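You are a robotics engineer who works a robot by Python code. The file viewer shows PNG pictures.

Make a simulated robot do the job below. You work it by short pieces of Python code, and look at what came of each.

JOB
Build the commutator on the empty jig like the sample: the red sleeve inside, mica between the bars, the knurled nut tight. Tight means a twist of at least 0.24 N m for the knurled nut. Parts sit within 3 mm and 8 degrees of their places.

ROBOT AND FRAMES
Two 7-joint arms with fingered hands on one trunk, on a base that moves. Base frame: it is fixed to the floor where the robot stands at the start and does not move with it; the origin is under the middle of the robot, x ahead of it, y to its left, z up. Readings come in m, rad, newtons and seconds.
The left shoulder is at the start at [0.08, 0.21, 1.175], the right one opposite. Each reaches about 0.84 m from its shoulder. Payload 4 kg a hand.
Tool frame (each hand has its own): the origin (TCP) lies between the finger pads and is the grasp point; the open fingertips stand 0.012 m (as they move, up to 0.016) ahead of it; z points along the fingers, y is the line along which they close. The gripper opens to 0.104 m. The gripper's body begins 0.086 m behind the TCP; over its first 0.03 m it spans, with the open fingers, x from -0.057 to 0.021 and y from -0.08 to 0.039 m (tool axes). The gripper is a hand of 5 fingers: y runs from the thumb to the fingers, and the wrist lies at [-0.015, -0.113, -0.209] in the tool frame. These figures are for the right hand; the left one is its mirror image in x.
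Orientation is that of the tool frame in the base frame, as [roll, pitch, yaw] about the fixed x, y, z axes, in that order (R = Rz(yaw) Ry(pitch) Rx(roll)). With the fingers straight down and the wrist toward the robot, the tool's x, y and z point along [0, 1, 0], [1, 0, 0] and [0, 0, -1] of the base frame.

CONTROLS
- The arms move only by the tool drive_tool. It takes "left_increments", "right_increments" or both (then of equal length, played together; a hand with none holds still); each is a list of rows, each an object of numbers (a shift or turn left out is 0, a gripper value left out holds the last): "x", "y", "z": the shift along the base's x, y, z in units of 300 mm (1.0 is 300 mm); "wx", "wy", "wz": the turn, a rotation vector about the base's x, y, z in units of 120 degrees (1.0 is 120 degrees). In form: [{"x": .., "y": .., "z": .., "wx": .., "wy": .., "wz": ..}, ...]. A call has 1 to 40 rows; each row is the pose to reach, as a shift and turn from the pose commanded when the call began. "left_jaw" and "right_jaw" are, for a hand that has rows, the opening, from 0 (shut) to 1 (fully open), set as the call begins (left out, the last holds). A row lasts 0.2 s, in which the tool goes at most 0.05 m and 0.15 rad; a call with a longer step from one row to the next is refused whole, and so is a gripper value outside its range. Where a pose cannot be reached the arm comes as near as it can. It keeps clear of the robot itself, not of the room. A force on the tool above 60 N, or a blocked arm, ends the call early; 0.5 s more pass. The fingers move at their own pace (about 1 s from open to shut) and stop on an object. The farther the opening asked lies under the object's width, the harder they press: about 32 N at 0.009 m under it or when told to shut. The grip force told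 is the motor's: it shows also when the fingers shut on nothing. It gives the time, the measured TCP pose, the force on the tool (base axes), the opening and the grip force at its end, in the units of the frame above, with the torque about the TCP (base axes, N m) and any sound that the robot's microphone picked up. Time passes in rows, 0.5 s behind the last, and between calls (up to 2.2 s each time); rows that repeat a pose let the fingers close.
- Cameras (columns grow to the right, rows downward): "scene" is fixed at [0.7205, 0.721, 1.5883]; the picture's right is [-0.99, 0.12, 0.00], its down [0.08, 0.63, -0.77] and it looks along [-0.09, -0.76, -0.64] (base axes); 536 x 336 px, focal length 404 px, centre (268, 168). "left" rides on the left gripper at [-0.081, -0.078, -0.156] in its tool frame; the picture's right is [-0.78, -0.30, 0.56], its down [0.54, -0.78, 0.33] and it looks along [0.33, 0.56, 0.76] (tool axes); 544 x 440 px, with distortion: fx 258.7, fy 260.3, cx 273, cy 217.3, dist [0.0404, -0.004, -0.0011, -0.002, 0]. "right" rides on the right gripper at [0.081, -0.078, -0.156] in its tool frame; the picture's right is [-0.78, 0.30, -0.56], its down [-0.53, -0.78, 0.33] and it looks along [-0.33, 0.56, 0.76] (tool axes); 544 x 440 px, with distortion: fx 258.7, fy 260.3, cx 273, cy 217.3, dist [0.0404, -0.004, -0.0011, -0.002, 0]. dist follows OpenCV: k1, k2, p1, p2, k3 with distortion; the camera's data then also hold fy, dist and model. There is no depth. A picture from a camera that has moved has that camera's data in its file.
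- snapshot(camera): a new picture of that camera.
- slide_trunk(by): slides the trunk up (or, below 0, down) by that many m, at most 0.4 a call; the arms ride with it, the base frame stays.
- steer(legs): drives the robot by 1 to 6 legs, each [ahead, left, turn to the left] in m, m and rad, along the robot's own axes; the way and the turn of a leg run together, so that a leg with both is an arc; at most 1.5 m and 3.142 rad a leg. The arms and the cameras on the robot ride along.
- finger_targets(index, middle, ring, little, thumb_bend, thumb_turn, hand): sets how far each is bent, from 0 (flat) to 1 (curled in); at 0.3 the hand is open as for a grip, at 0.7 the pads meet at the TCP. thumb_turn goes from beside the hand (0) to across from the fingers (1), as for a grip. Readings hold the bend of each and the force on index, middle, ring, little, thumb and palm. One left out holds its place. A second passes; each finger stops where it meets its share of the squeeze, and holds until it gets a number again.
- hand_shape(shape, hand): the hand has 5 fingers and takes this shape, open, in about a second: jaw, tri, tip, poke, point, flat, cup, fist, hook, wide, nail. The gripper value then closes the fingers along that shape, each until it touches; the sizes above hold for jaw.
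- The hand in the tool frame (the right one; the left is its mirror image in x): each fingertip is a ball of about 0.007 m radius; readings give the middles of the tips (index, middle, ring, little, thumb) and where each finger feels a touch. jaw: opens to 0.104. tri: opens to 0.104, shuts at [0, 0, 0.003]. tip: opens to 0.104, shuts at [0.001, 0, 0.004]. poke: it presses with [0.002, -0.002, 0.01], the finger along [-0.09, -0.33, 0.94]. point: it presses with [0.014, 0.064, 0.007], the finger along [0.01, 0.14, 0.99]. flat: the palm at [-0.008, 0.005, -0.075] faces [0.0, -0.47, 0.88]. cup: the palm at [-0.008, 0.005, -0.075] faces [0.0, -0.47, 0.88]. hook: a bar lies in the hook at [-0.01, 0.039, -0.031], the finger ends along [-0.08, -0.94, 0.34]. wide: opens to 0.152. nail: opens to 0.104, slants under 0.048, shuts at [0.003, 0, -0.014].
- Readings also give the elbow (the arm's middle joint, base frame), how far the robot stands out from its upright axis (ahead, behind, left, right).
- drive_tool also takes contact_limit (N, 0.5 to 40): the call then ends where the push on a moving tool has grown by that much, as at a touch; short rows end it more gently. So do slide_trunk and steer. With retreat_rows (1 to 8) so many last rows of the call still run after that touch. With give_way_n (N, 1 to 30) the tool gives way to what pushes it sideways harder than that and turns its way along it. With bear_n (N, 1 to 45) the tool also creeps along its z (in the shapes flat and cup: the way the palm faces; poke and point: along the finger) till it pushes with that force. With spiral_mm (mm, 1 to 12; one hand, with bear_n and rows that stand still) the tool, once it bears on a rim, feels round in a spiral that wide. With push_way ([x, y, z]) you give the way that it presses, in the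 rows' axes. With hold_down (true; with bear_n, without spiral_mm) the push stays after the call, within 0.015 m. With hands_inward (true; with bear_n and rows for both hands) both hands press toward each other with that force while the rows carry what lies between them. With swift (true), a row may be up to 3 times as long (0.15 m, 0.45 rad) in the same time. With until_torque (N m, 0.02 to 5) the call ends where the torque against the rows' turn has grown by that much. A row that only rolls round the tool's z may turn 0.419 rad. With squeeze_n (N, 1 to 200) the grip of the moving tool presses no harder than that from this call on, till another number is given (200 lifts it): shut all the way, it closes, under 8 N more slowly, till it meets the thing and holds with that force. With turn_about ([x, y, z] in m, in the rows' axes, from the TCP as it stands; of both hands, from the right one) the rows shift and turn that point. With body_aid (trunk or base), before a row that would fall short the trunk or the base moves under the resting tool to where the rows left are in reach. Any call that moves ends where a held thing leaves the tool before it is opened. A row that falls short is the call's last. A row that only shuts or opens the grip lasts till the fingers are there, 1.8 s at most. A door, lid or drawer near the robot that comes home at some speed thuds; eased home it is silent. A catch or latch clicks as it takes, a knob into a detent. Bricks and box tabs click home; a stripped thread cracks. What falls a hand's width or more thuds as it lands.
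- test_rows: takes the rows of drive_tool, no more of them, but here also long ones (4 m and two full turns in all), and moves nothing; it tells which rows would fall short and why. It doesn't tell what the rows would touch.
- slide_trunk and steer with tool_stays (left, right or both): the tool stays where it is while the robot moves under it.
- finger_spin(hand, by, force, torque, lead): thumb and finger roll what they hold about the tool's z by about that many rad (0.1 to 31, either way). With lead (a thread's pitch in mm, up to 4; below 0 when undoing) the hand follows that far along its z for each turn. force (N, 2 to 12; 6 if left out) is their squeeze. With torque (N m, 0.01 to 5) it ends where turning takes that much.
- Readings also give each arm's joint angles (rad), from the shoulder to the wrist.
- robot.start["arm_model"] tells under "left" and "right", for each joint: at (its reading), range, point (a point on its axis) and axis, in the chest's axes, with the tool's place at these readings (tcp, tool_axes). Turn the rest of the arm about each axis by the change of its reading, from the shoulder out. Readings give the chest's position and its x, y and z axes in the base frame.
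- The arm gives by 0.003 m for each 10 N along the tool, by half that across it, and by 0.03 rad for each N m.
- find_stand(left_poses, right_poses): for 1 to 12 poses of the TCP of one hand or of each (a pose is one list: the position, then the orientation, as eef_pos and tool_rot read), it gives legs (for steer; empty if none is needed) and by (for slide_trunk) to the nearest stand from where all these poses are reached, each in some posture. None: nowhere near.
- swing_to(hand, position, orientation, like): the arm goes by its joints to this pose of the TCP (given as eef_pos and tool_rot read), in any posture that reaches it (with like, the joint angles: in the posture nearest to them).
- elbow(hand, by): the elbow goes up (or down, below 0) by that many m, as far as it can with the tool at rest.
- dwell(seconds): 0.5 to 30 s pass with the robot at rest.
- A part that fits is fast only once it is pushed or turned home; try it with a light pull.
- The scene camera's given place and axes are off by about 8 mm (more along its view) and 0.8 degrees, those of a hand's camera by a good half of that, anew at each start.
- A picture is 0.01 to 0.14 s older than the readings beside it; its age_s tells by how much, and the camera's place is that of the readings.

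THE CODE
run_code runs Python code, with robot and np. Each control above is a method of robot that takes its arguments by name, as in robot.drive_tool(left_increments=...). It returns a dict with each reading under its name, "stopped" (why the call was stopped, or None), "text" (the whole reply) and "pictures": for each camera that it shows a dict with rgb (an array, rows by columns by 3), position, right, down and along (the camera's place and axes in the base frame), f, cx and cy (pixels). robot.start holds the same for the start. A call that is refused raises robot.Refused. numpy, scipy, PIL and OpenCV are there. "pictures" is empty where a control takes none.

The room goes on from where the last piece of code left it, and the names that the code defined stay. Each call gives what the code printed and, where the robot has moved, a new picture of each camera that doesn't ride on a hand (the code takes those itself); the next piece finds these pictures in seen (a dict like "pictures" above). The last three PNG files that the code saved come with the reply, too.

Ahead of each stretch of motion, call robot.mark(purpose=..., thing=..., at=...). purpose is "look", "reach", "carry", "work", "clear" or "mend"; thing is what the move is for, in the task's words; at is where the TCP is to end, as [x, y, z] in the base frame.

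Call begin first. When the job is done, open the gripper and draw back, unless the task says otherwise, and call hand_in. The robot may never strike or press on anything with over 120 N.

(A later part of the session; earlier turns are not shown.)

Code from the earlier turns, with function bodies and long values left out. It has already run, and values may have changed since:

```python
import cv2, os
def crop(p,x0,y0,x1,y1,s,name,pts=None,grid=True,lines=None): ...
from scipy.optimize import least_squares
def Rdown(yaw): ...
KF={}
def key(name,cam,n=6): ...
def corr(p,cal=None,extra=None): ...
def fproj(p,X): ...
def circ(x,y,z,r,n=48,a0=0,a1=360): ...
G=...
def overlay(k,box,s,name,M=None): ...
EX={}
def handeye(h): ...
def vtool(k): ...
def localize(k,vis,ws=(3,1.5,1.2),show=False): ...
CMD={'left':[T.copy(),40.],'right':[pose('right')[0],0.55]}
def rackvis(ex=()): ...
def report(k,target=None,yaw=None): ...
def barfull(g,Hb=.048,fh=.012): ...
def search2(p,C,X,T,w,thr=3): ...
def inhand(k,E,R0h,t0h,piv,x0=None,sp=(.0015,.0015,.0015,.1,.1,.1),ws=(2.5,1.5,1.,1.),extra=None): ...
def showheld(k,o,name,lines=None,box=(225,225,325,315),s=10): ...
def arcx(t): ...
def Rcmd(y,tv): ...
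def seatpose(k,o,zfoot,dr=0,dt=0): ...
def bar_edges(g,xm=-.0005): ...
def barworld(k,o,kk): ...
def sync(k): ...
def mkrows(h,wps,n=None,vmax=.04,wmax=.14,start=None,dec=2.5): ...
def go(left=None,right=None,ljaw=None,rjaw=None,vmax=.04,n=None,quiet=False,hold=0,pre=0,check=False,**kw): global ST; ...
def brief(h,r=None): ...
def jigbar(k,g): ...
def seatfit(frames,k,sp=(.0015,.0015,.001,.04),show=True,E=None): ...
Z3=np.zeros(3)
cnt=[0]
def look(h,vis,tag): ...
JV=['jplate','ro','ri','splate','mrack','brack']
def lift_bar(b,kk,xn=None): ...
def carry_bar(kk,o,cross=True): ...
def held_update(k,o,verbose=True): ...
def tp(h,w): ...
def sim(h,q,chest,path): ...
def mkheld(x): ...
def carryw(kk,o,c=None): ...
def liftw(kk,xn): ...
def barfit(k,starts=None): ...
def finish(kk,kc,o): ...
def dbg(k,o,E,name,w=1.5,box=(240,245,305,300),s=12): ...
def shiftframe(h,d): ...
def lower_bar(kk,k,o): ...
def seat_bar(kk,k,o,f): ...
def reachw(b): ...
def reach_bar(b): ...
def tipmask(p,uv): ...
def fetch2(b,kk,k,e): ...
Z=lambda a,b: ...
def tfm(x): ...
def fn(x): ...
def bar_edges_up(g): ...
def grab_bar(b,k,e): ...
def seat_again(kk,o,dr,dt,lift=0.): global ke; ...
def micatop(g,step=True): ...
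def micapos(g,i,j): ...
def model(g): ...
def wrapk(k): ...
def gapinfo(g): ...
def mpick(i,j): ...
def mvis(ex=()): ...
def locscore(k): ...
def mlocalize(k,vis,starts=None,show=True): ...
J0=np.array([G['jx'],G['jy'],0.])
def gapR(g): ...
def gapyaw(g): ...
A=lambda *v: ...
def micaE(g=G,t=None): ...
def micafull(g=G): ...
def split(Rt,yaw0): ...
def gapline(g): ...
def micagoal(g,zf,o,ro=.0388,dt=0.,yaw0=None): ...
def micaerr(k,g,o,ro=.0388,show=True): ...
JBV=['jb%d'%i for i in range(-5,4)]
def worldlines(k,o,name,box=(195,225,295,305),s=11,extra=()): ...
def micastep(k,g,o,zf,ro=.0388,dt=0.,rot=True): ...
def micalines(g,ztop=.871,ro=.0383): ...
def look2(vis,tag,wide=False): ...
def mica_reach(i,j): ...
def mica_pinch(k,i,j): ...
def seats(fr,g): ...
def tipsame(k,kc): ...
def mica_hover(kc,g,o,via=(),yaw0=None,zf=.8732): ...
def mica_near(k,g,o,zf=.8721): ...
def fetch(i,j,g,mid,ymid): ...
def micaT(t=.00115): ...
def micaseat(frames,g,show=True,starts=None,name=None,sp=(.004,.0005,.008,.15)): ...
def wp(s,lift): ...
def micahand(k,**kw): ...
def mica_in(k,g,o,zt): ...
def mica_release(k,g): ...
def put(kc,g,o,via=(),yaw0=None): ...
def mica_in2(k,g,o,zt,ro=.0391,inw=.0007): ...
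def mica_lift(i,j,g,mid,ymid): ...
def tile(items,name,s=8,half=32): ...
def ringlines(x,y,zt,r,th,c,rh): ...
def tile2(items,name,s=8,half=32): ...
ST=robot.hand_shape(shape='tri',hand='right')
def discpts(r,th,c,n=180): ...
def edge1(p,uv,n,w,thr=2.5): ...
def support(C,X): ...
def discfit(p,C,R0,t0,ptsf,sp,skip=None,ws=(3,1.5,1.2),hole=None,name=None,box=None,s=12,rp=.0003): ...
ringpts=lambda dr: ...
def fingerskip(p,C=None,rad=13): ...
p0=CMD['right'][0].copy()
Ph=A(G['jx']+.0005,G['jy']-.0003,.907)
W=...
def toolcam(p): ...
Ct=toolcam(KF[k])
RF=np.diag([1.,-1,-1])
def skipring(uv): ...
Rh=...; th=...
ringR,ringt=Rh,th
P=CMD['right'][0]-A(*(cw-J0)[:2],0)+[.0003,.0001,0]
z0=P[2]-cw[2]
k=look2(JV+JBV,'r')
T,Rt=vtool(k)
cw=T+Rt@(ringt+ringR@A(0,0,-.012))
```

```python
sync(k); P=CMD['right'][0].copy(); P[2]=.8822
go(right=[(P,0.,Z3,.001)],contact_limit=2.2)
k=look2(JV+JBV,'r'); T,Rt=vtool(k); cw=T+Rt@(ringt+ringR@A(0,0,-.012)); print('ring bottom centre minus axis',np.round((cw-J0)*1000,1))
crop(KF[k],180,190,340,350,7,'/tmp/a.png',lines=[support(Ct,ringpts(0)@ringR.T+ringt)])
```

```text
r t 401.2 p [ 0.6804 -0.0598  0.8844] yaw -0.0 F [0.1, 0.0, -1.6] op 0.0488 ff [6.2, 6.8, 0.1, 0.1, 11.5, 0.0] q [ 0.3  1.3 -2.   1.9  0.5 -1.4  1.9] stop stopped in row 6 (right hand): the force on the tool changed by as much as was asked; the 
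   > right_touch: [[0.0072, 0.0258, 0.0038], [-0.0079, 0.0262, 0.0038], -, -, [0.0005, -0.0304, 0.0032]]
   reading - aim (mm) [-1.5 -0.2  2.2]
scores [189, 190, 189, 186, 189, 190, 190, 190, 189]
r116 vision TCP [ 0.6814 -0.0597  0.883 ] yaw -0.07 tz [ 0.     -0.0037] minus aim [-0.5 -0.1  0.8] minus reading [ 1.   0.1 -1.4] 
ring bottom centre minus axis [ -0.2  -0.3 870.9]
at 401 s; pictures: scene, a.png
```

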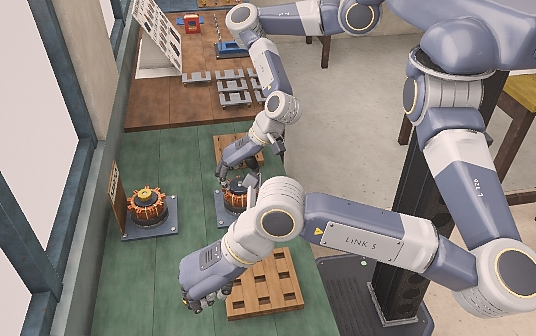

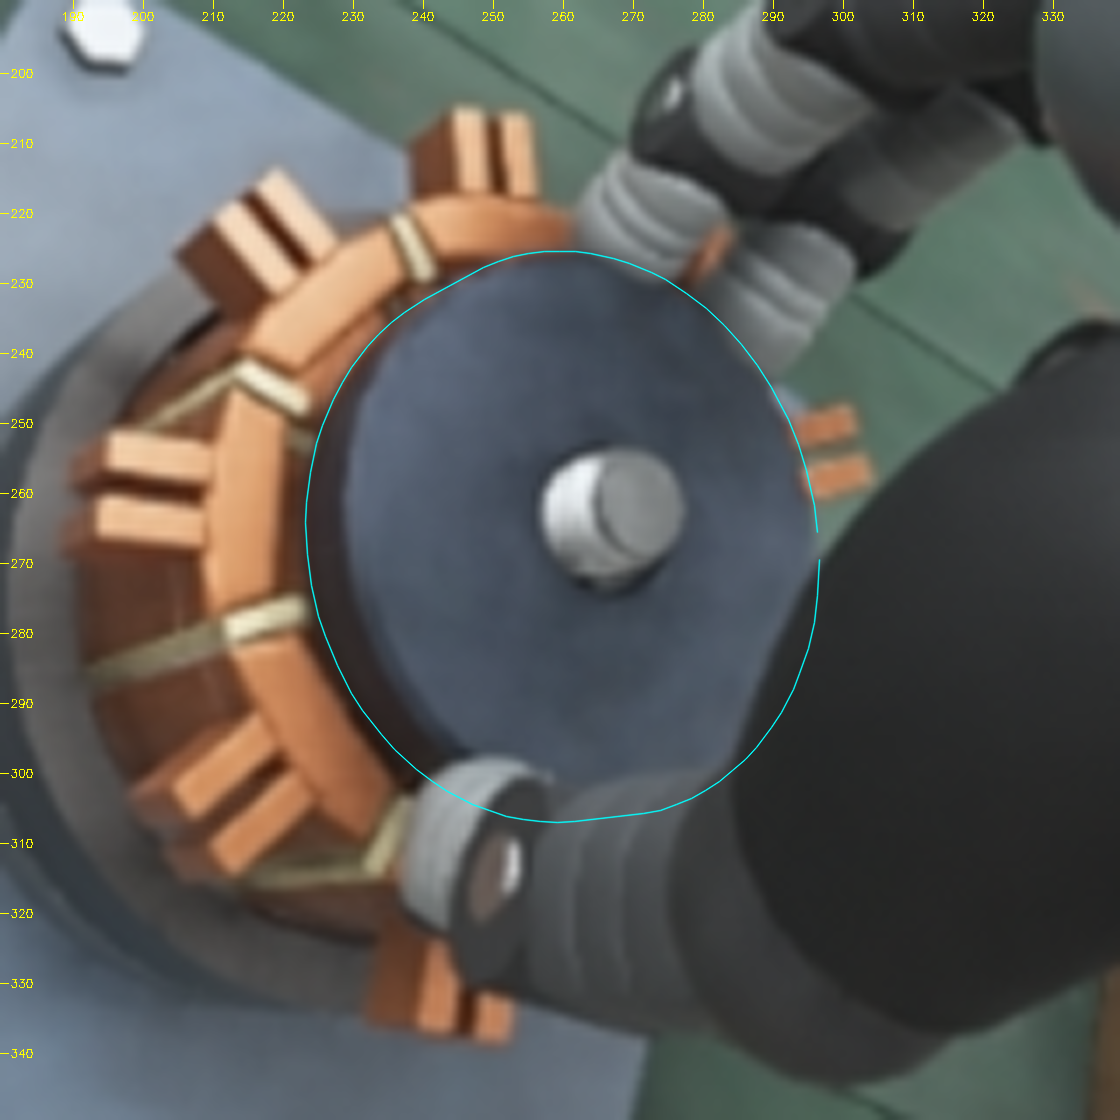

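```python
sync(k); P=CMD['right'][0].copy()
robot.mark(purpose='clear',thing='clamp ring',at=list(map(float,P+[0,0,.03])))
go(right=[(P+[0,0,.004],0.,Z3,.0015)],rjaw=.66,hold=2)
k=look2(JV+JBV,'r'); C=corr(KF[k],extra=EX[k])
fs=fingerskip(KF[k],rad=12)
crop(KF[k],180,190,340,350,7,'/tmp/a.png',lines=[fproj(C,l) for l in ringlines(G['jx'],G['jy'],.8745,.0287,.004,.0012,.007)[:2]])
crop(KF[k],180,190,340,350,7,'/tmp/b.png')
```

```text
r t 403.3 p [ 0.683  -0.0616  0.888 ] yaw 0.0 F [0.26, -0.39, -0.02] op 0.0697 ff [0.1, 0.1, 0.0, 0.0, 0.1, 0.0] q [ 0.3  1.3 -2.   1.9  0.5 -1.4  1.9] stop 
   reading - aim (mm) [ 1.6 -1.9  1. ]
scores [200, 200, 200, 199, 200, 200, 200, 200, 200]
r117 vision TCP [ 0.6821 -0.0606  0.8863] yaw -0.06 tz [-0.0015 -0.0037] minus aim [ 0.7 -0.9 -0.8] minus reading [-0.9  1.  -1.7]
at 403 s; pictures: scene, a.png, b.png
```

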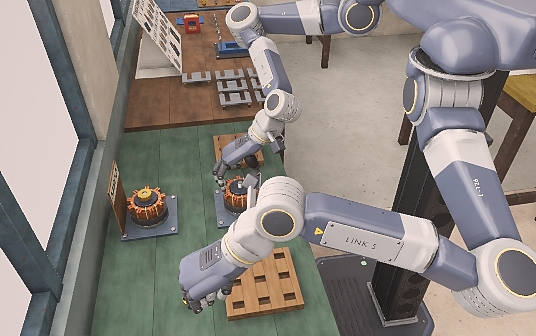

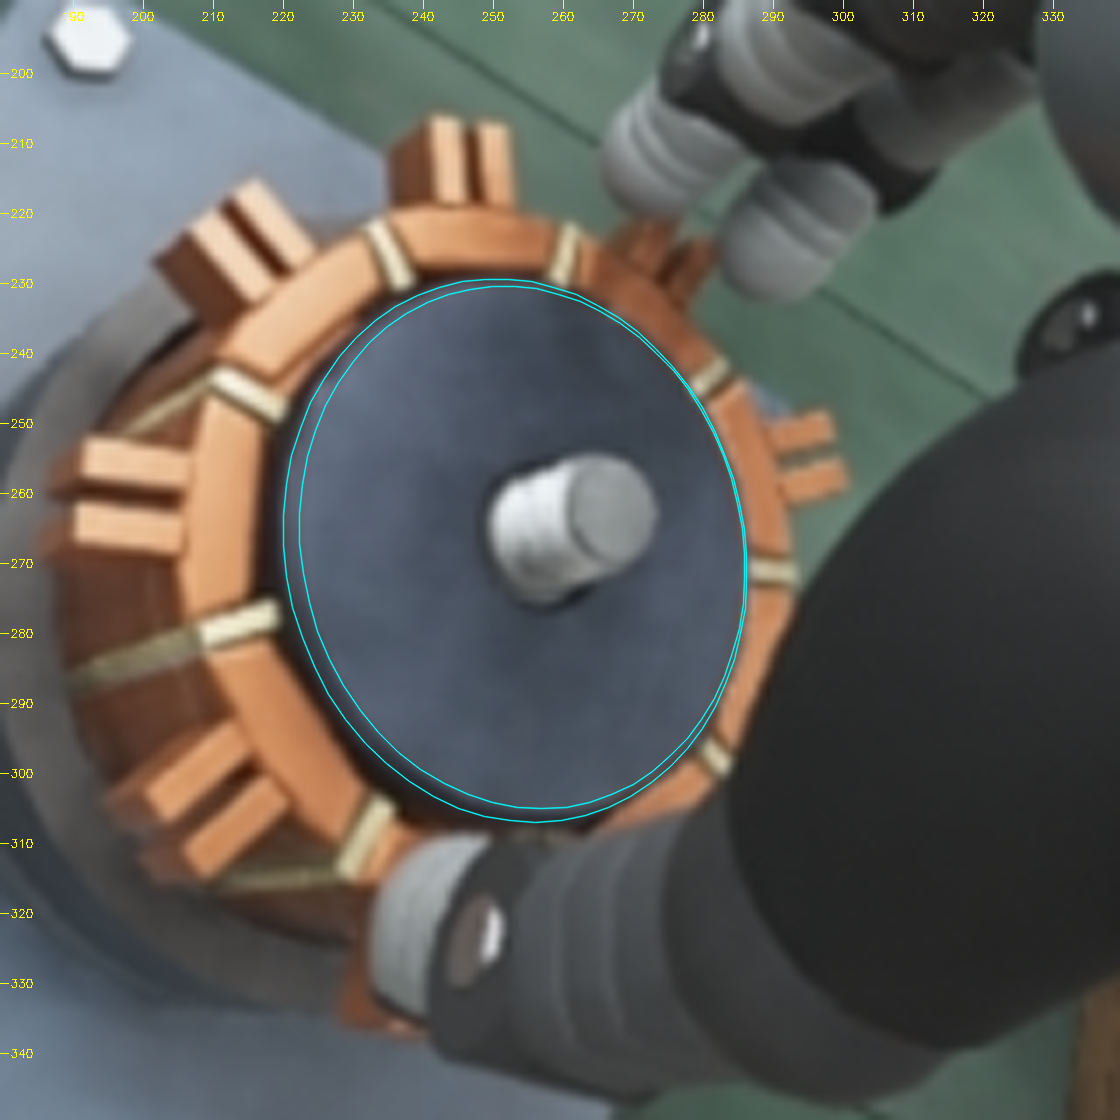

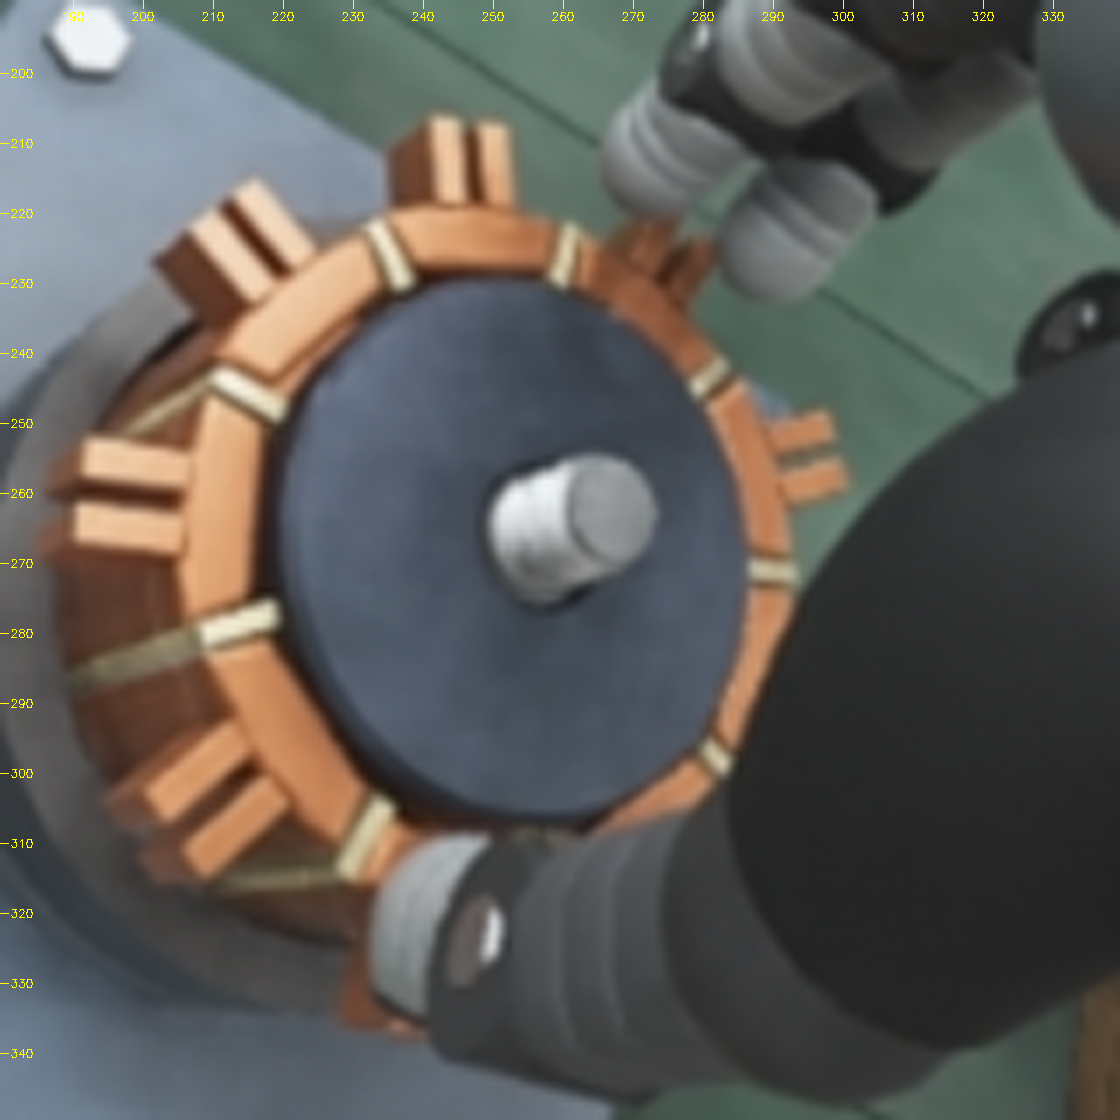

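```python
sync(k); p0=CMD['right'][0].copy(); Pr=A(.76,-.29,.97)
robot.mark(purpose='clear',thing='clamp ring',at=list(map(float,Pr)))
go(right=[(p0+[0,0,.025],0.,Z3,.015),(p0+[.015,-.06,.065],14.,Z3,.035),(Pr,60.,Z3,.04)],check=True)
kw_=look2(JV+JBV,'w'); crop(KF[kw_],0,0,544,440,2,'/tmp/a.png')
Np=A(G['nx'],G['ny'],.815); NY=-15.
robot.mark(purpose='reach',thing='knurled nut',at=list(map(float,Np)))
go(left=[(Np+[-.008,.02,.075],NY*.8,Z3,.04),(Np+[0,0,.028],NY,Z3,.02)],ljaw=.48,check=True)
print(ST['left_fingertips'])
cnt[0]+=1; k='n%d'%cnt[0]; key(k,'left'); C=corr(KF[k])
crop(KF[k],180,170,360,350,6,'/tmp/b.png',lines=[fproj(C,circ(G['nx'],G['ny'],z,.0167,60)[0]) for z in (.816,.804)])
```

```text
r t 408.4 p [ 0.7599 -0.2916  0.9702] yaw 59.8 F [-0.6, -0.2, -0.4] op 0.0697 ff [0.0, 0.1, 0.0, 0.0, 0.1, 0.0] q [ 1.1  0.9 -1.1  1.6  1.3 -1.5 -0.8] stop 
   reading - aim (mm) [-0.1 -1.6  0.2]
scores [340, 340, 341, 341, 340, 340, 340, 340, 340]
w118 vision TCP [ 0.7585 -0.2915  0.9714] yaw 59.84 tz [-0.0037  0.0021] minus aim [-1.5 -1.5  1.4] minus reading [-1.4  0.1  1.2] 
l t 411.1 p [0.8107 0.2123 0.8462] yaw -14.9 F [-0.3, 0.3, 0.4] op 0.0494 ff [0.0, 0.1, 0.0, 0.0, 0.0, 0.1] q [ 1.1  0.9 -1.6  1.5  0.8 -0.8  0.2] stop 
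   reading - aim (mm) [-2.2 -1.1  3.2]
[[0.0, 0.0321, 0.0047], [0.0088, -0.004, -0.0472], [0.0248, -0.0071, -0.0546], [0.0356, -0.0082, -0.0613], [0.0006, -0.0325, 0.0017]]
at 411 s; pictures: scene, a.png, b.png
```

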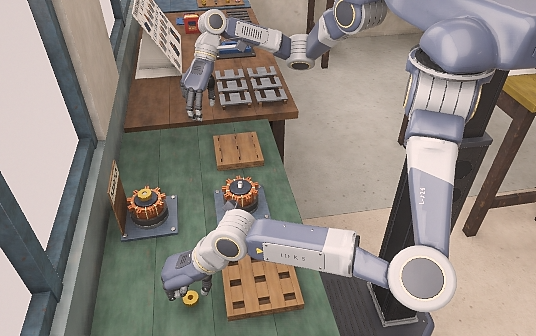

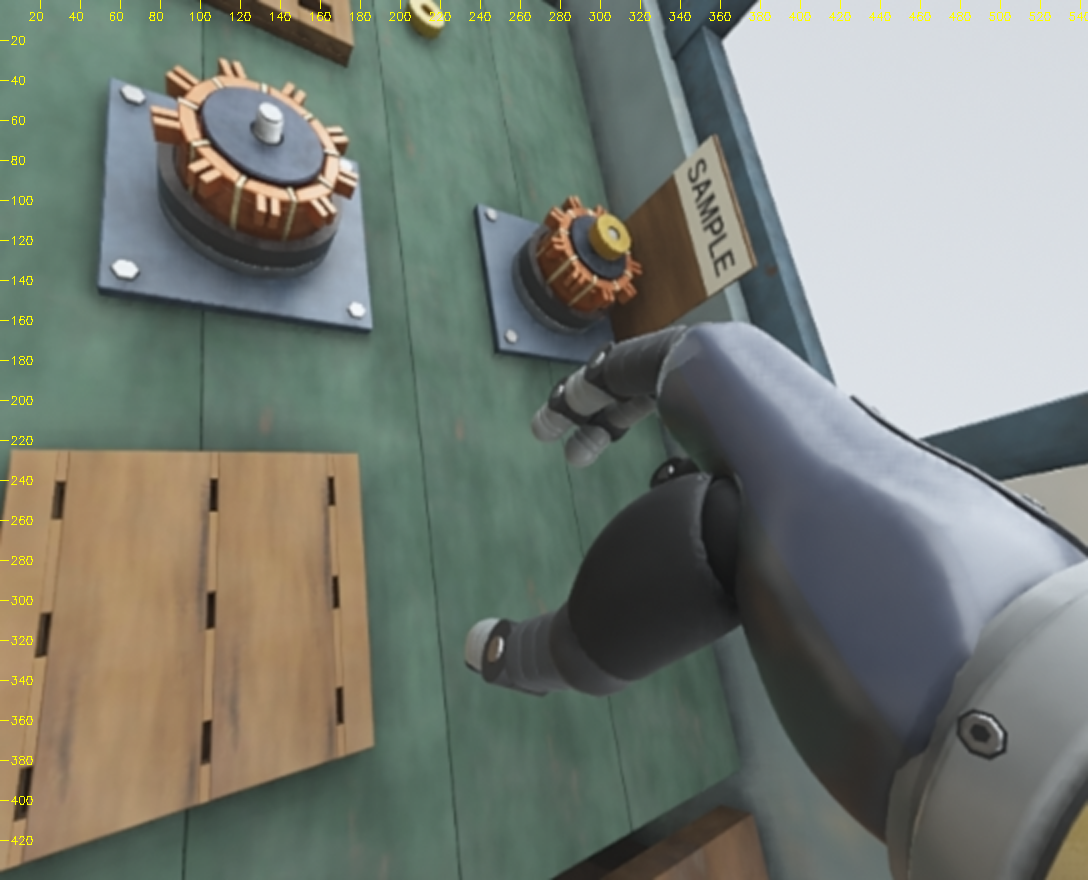

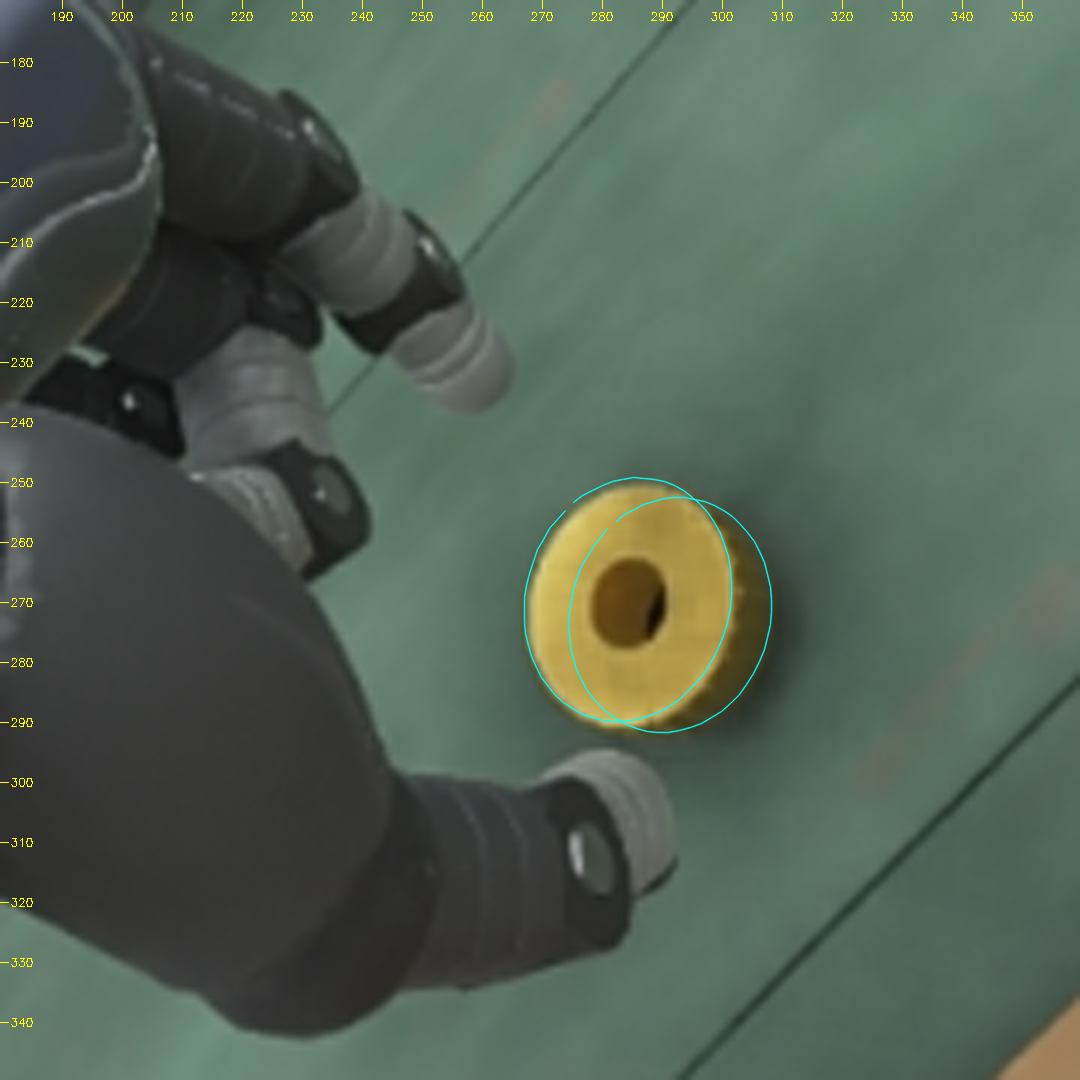

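```python
def nutfit(p,C,R0,t0,sp,skip=None,ws=(3,1.5,1.2),name=None,hb=32,s=14,holeok=True,show=True):
    Eo=circ(0,0,0,.0166,48); Ei=circ(0,0,0,.006,16)
    def tf(x): return cv2.Rodrigues(A(x[3],x[4],0))[0]@R0,t0+x[:3]
    x=np.zeros(5); X0=np.vstack([Eo[0],Ei[0]]); isI=np.arange(len(X0))>=48
    for w in ws:
        Rh,th=tf(x); uv=fproj(C,X0@Rh.T+th); T_=fproj(C,(X0+np.vstack([Eo[1],Ei[1]])*1e-4)@Rh.T+th)-uv; T_/=np.linalg.norm(T_,axis=1)[:,None]; n=np.c_[-T_[:,1],T_[:,0]]
        ok,q=edge1(p,uv,n,w,thr=6)
        if skip is not None: ok&=~skip(uv)
        if not holeok: ok&=~isI
        def f(x,raw=False):
            Rh,th=tf(x); e=((fproj(C,X0@Rh.T+th)-q)*n).sum(1)[ok]
            if raw: return e
            e=e/.3; return np.r_[np.sign(e)*np.sqrt(np.log1p(e*e))*.7,x/sp]
        r=least_squares(f,x,x_scale=[.001]*3+[.03,.03],max_nfev=15); x=r.x
    Rh,th=tf(x); e=f(x,True); sd=np.sqrt(np.diag(np.linalg.inv(r.jac.T@r.jac)))
    if show: print('nut top at',np.round(th*1000,1),'tilt',np.round(np.degrees(x[3:5]),1),'sd',np.round(sd*[1000,1000,1000,57,57],2),'n',len(e),'mad %.2f'%np.median(np.abs(e)))
    if name:
        u,v=fproj(C,th)[0].astype(int); cl=lambda X:np.vstack([X,X[:1]])
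        crop(p,max(u-hb,0),max(v-hb,0),u+hb,v+hb,s,name,pts=q[ok],lines=[fproj(C,cl(X)@Rh.T+th) for X in (Eo[0],Ei[0],Eo[0]-[0,0,.012])])
    return Rh,th
Rh,th=nutfit(KF[k],C,np.eye(3),A(G['nx'],G['ny'],.8155),A(.004,.004,.001,.003,.003),name='/tmp/a.png')
print('in tool',np.round(KF[k]['R'].T@(th-KF[k]['T'])*1000,1)); Nr=th.copy()
```

```text
nut top at [812.2 213.7 815.1] tilt [0. 0.] sd [0.31 0.21 0.58 0.17 0.17] n 64 mad 0.13
in tool [ 2.1  1.3 31. ]
at 411 s; pictures: a.png
```

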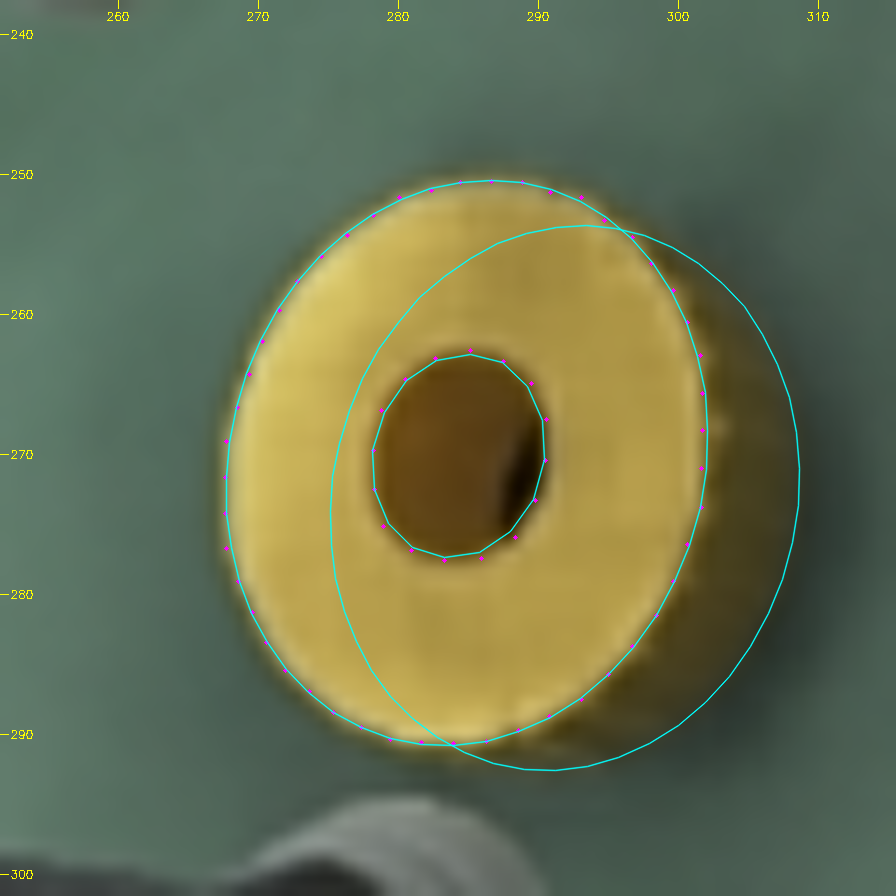

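```python
CMD['left'][0]=KF[k]['T'].copy(); P=A(Nr[0],Nr[1],.8145)
go(left=[(P+[0,0,.012],NY,Z3,.005),(P,NY,Z3,.004)],contact_limit=3.)
cnt[0]+=1; k='n%d'%cnt[0]; key(k,'left'); C=corr(KF[k])
def fsk(p,C=None,rad=12,idx=(0,4)):
    C=C or corr(p); X=p['T']+p['tips'][list(idx)]@p['R'].T; c=fproj(C,X)
    return lambda uv:(np.linalg.norm(uv[:,None]-c[None],axis=2).min(1)<rad)
Rh,th=nutfit(KF[k],C,np.eye(3),Nr,A(.004,.004,.001,.003,.003),name='/tmp/a.png',skip=fsk(KF[k]),hb=55,s=9)
nt=KF[k]['R'].T@(th-KF[k]['T']); print('in tool',np.round(nt*1000,1),ST['left_fingertips'])
```

```text
l t 413.2 p [0.813  0.2133 0.812 ] yaw -14.9 F [-0.4, 0.5, -0.2] op 0.0494 ff [0.0, 0.1, 0.0, 0.0, 0.1, 0.1] q [ 1.1  0.9 -1.6  1.4  0.8 -0.8  0.2] stop 
   reading - aim (mm) [ 0.8 -0.4 -2.5]
nut top at [812.7 211.7 814.5] tilt [-0.  0.] sd [0.32 0.21 0.5  0.17 0.17] n 61 mad 0.16
in tool [-1.6  0.1 -2.4] [[0.0, 0.0321, 0.0047], [0.0088, -0.004, -0.0472], [0.0248, -0.0071, -0.0546], [0.0356, -0.0082, -0.0613], [0.0006, -0.0325, 0.0017]]
at 413 s; pictures: scene, a.png
```

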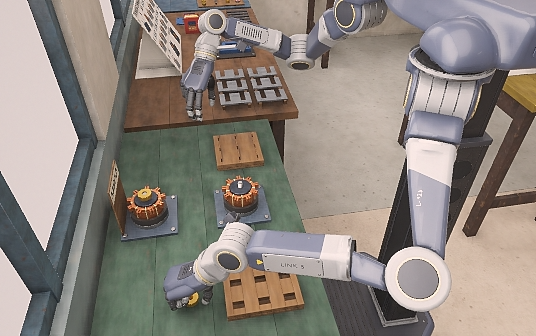

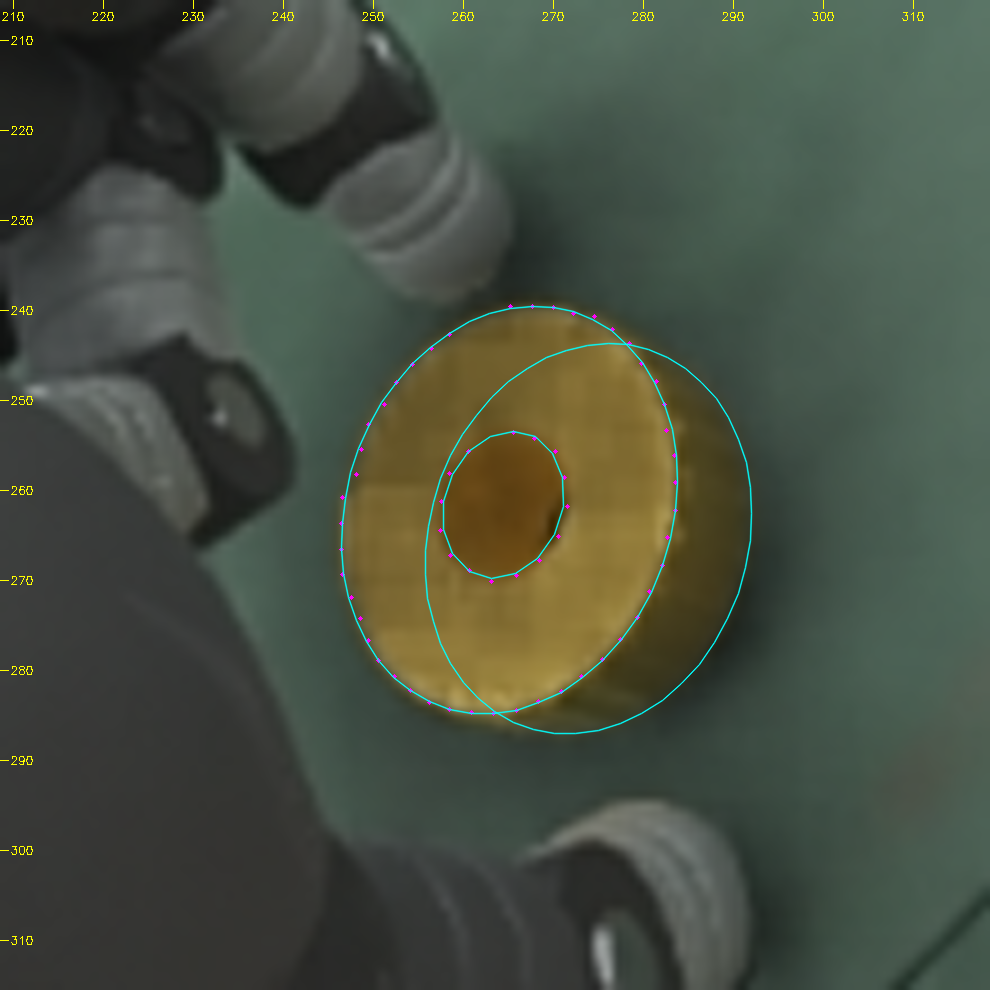

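```python
P=CMD['left'][0]+KF[k]['R']@(nt-A(.0002,-.0002,-.0012))
go(left=[(P,NY,Z3,.003)],ljaw=0.,squeeze_n=7.5,hold=6)
cnt[0]+=1; k='n%d'%cnt[0]; key(k,'left'); Cl=toolcam(KF[k])
def fskt(p,rad=11):
    c=fproj(toolcam(p),p['tips'][[4]]); return lambda uv:(np.linalg.norm(uv[:,None]-c[None],axis=2).min(1)<rad)
Rh,th=nutfit(KF[k],Cl,RF,A(0,0,-.0012),A(.003,.003,.0012,.05,.05),name='/tmp/a.png',skip=fskt(KF[k]),hb=50,s=10)
print(ST['left_fingertips'],ST['left_grasp_force'])
```

```text
l t 415.1 p [0.8133 0.2125 0.8136] yaw -14.9 F [-0.02, -0.33, 0.27] op 0.0278 ff [5.9, 0.0, 0.1, 0.0, 6.1, 0.1] q [ 1.1  0.9 -1.6  1.4  0.8 -0.8  0.2] stop 
   > left_touch: [[0.0006, 0.0153, 0.0038], -, -, -, [-0.0006, -0.0168, 0.0031]]
   reading - aim (mm) [ 1.3  0.6 -2.2]
nut top at [ 0.2 -1.  -1.6] tilt [-0.2  0.3] sd [0.41 0.38 0.73 0.73 0.73] n 62 mad 0.17
[[0.0001, 0.0199, 0.0046], [0.0088, -0.0032, -0.0521], [0.0244, -0.0068, -0.0602], [0.0352, -0.0078, -0.0658], [0.0005, -0.0234, 0.0031]] 7.6
at 415 s; pictures: scene, a.png
```

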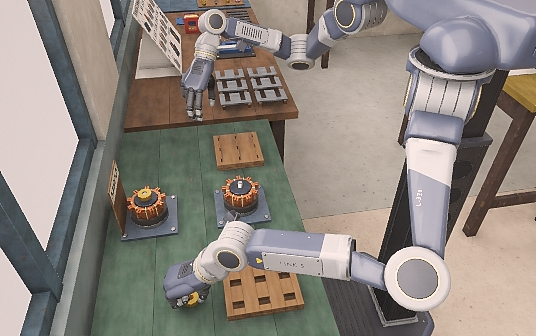

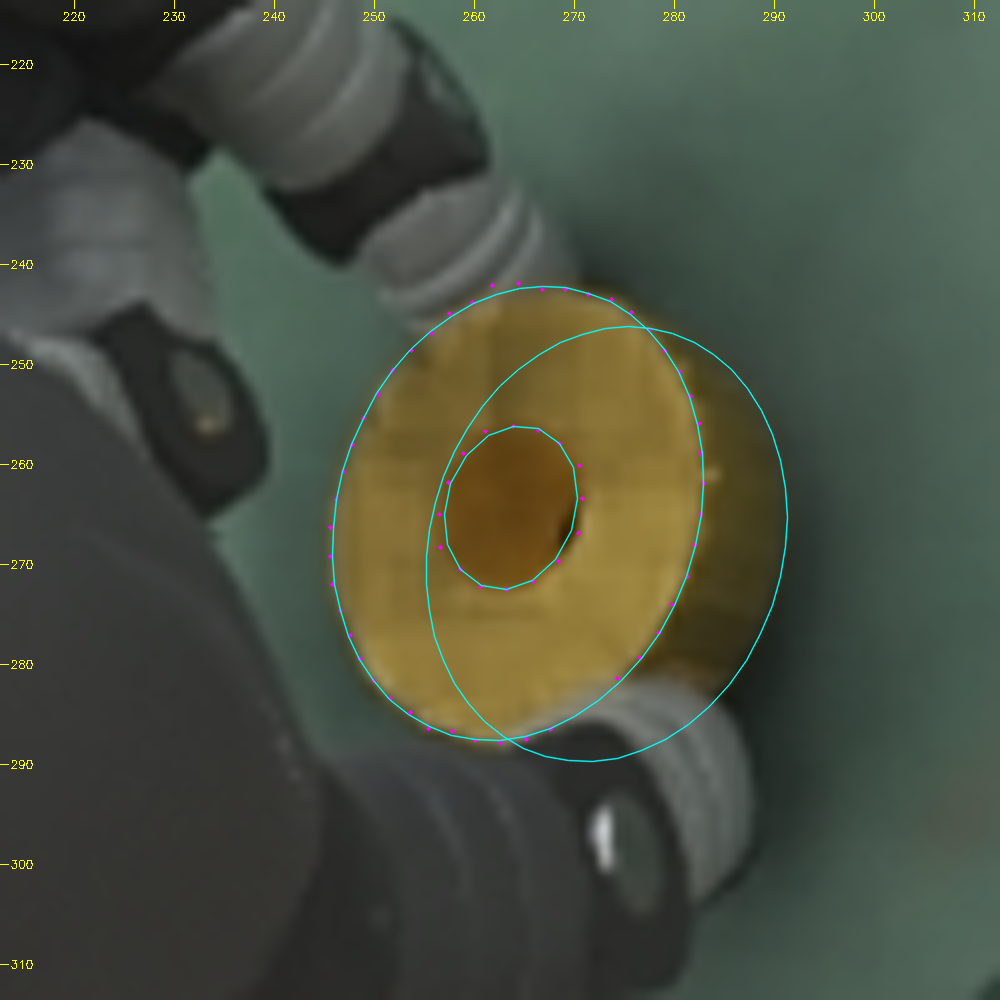

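```python
nutR,nutt=Rh,th
CMD['left'][0]=KF[k]['T'].copy(); p0=CMD['left'][0].copy(); Ph=A(G['jx'],G['jy'],.909)-Rdown(NY)@A(th[0],th[1],0)
robot.mark(purpose='carry',thing='knurled nut',at=[float(G['jx']),float(G['jy']),.9])
W=[(p0+[0,0,.02],NY,Z3,.008),(p0+[-.02,-.04,.08],NY,Z3,.03),(A(.71,.005,.928),NY,Z3,.04),(Ph+[0,0,.008],NY,Z3,.025),(Ph,NY,Z3,.005)]
go(left=W,ljaw=0.,squeeze_n=9,pre=2,check=True)
print(ST['left_fingertips'],ST['left_grasp_force'])
def lookL(vis,tag):
    cnt[0]+=1; k='%s%d'%(tag,cnt[0]); key(k,'left'); mlocalize(k,vis); report(k); return k
k=lookL(JV+JBV,'n'); overlay(k,(170,160,390,380),5,'/tmp/b.png')
Rh,th=nutfit(KF[k],Cl,RF,nutt,A(.002,.002,.0007,.05,.05),name='/tmp/a.png',skip=fskt(KF[k]),hb=50,s=10)
T,Rt=vtool(k); cw=T+Rt@(th+Rh@A(0,0,-.016)); print('nut bottom centre minus axis',np.round((cw-J0)*1000,1),'normal',Rt@Rh[:,2])
cnt[0]+=1; kr='w%d'%cnt[0]; key(kr,'right'); EX[kr]=EX[kw_].copy(); localize(kr,JV+JBV); Cr=corr(KF[kr],extra=EX[kr])
crop(KF[kr],90,10,180,100,11,'/tmp/c.png',lines=[fproj(Cr,(circ(0,0,z,.0166,40)[0]@Rh.T+th)@Rt.T+T) for z in (0,-.012)])
```

```text
l t 419.1 p [ 0.6811 -0.0595  0.9085] yaw -14.9 F [0.1, -0.7, -0.7] op 0.0272 ff [7.2, 0.1, 0.0, 0.0, 7.3, 0.0] q [ 0.4  0.8 -1.6  1.9  0.2 -1.5  1.1] stop 
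   > left_touch: [[0.0004, 0.0141, 0.0042], -, -, -, [-0.0011, -0.0176, 0.0033]]
   reading - aim (mm) [-0.2 -0.  -0.5]
[[-0.0013, 0.0198, 0.0043], [0.0087, -0.0025, -0.0592], [0.0252, -0.0049, -0.0663], [0.0368, -0.0049, -0.0718], [0.0002, -0.0216, 0.0034]] 9.3
scores [223, 223, 224, 223, 223, 223, 223]
n122 vision TCP [ 0.6811 -0.0594  0.9097] yaw -14.91 tz [-0.0104 -0.0097] minus aim [-0.2  0.1  0.7] minus reading [0.  0.1 1.2] 
nut top at [-0.1 -1.  -1.7] tilt [ 1.2 -0.9] sd [0.34 0.32 0.6  0.79 0.69] n 55 mad 0.20
nut bottom centre minus axis [ -0.8  -0.5 895.4] normal [0.0345 0.0198 0.9992]
at 419 s; pictures: scene, b.png, a.png, c.png
```

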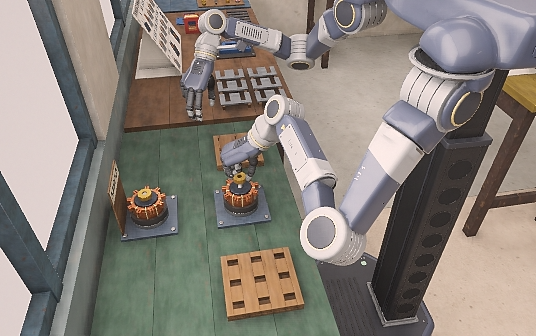

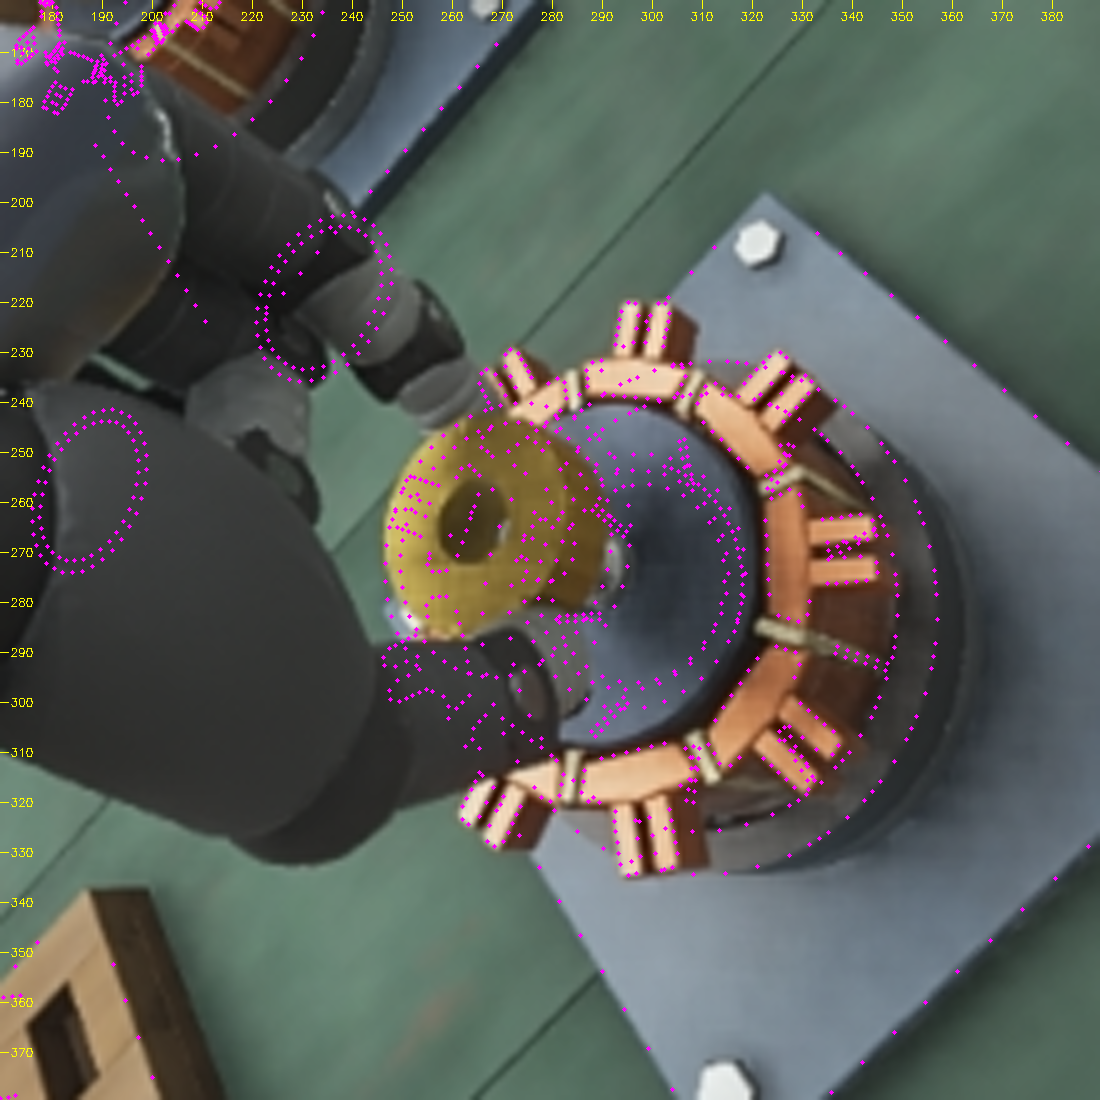

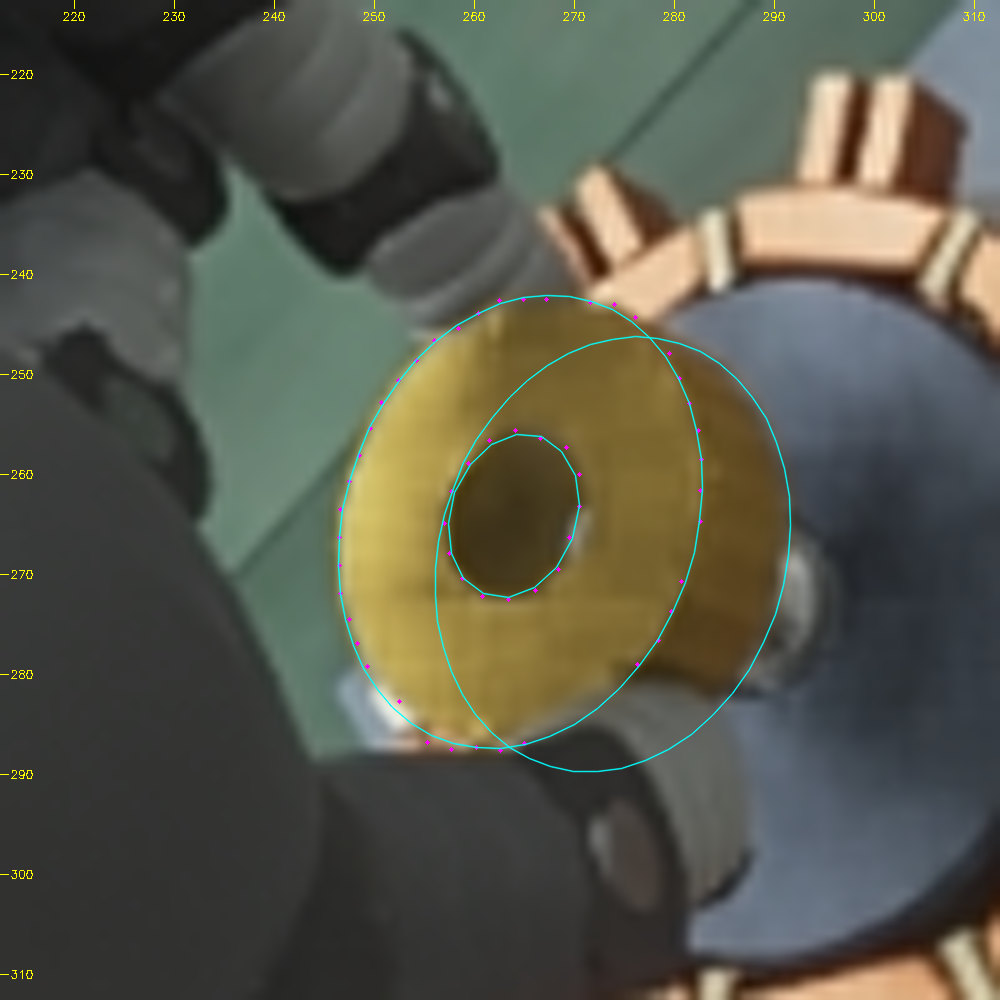

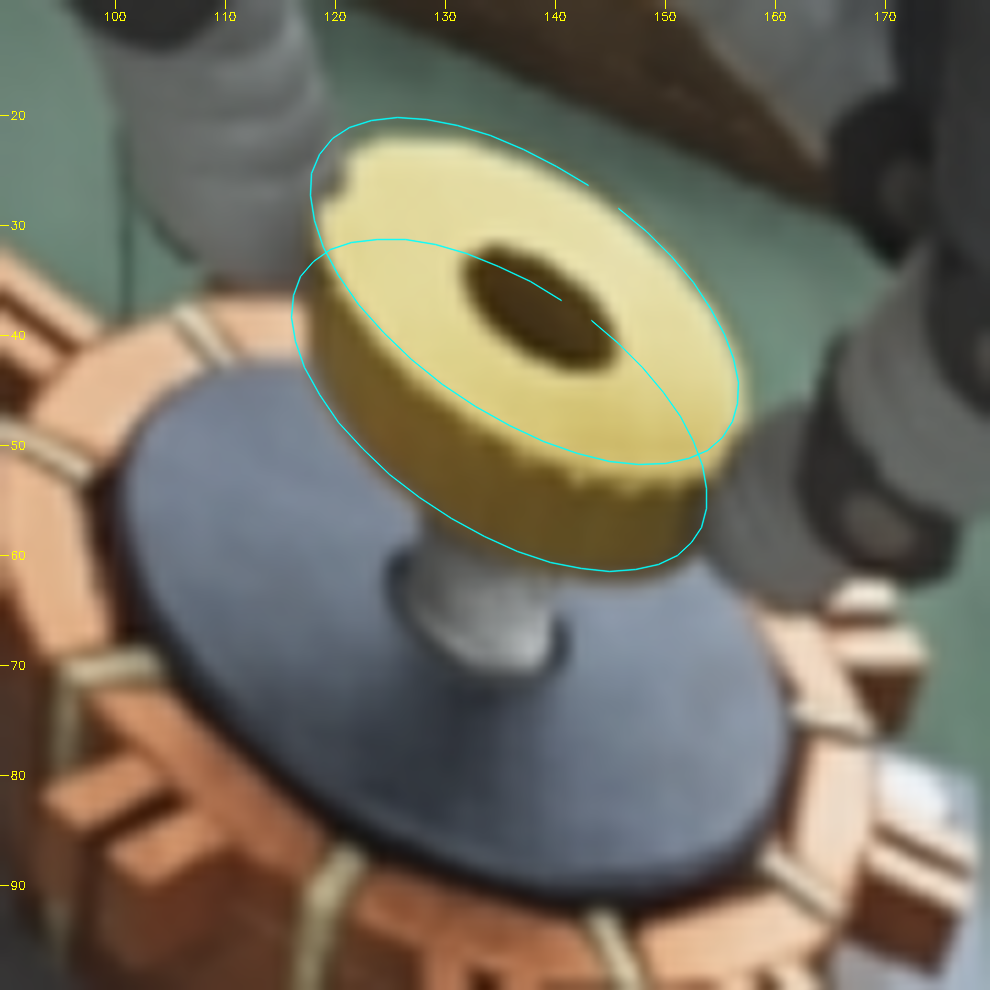

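```python
NR_=[.0166]
def nut2(frames,t0,R0=np.eye(3),sp=A(.003,.003,.004,.08,.08,.0004),ws=(3,1.5,1.2),names=(),axis=False):
    Eo=circ(0,0,0,1.,48); Ei=circ(0,0,0,.006,16); Tn=np.vstack([Eo[1],Ei[1]])
    Cs=[corr(KF[f],extra=EX.get(f)) for f in frames]
    def X(x): return np.vstack([Eo[0]*(NR_[0]+x[5]),Ei[0]])
    def tf(x): return cv2.Rodrigues(A(x[3],x[4],0))[0]@R0,t0+x[:3]
    x=np.zeros(6)
    for w in ws:
        Rh,th=tf(x); ob=[]
        for f_,C in zip(frames,Cs):
            uv=fproj(C,X(x)@Rh.T+th); T_=fproj(C,(X(x)+Tn*1e-4)@Rh.T+th)-uv; T_/=np.linalg.norm(T_,axis=1)[:,None]; n=np.c_[-T_[:,1],T_[:,0]]
            ok,q=edge1(KF[f_],uv,n,w,thr=6)
            if KF[f_]['cam']=='left': ok&=~fskt(KF[f_])(uv)
            ob.append((ok,q,n))
        def f(x,raw=False):
            Rh,th=tf(x); e=np.concatenate([((fproj(C,X(x)@Rh.T+th)-q)*n).sum(1)[ok] for C,(ok,q,n) in zip(Cs,ob)])
            if raw: return e
            e=e/.3; return np.r_[np.sign(e)*np.sqrt(np.log1p(e*e))*.7,x/sp]
        r=least_squares(f,x,x_scale=[.001]*3+[.03,.03,.001],max_nfev=15); x=r.x
    Rh,th=tf(x); e=f(x,True); sd=np.sqrt(np.diag(np.linalg.inv(r.jac.T@r.jac)))
    print('nut top minus axis',np.round((th-J0)*1000,2),'normal',np.round(np.degrees(Rh[:2,2]),1),'r %.2f'%((NR_[0]+x[5])*1000),'sd',np.round(sd*[1000,1000,1000,57,57,1000],2),'n',len(e),'mad %.2f'%np.median(np.abs(e)))
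    cl=lambda X:np.vstack([X,X[:1]])
    for f_,C,nm,(ok,q,n) in zip(frames,Cs,names,ob):
        u,v=fproj(C,th)[0].astype(int); crop(KF[f_],u-40,max(v-32,0),u+40,v+48,12,nm,pts=q[ok],lines=[fproj(C,cl(Y)@Rh.T+th) for Y in (X(x)[:48],X(x)[48:],X(x)[:48]-[0,0,.012])])
    return Rh,th
Rw,tw=nut2([k,kr],T+Rt@th,names=('/tmp/a.png','/tmp/c.png'))
print('in tool',np.round(Rt.T@(tw-T)*1000,1),'bottom',np.round((tw+Rw@A(0,0,-.016)-J0)*1000,1))
```

```text
nut top minus axis [  0.76   0.24 909.78] normal [0.8 0.3] r 16.57 sd [0.09 0.12 0.14 0.5  0.49 0.09] n 118 mad 0.17
in tool [ 0.6 -0.2 -0.1] bottom [  0.5   0.2 893.8]
at 419 s; pictures: a.png, c.png
```

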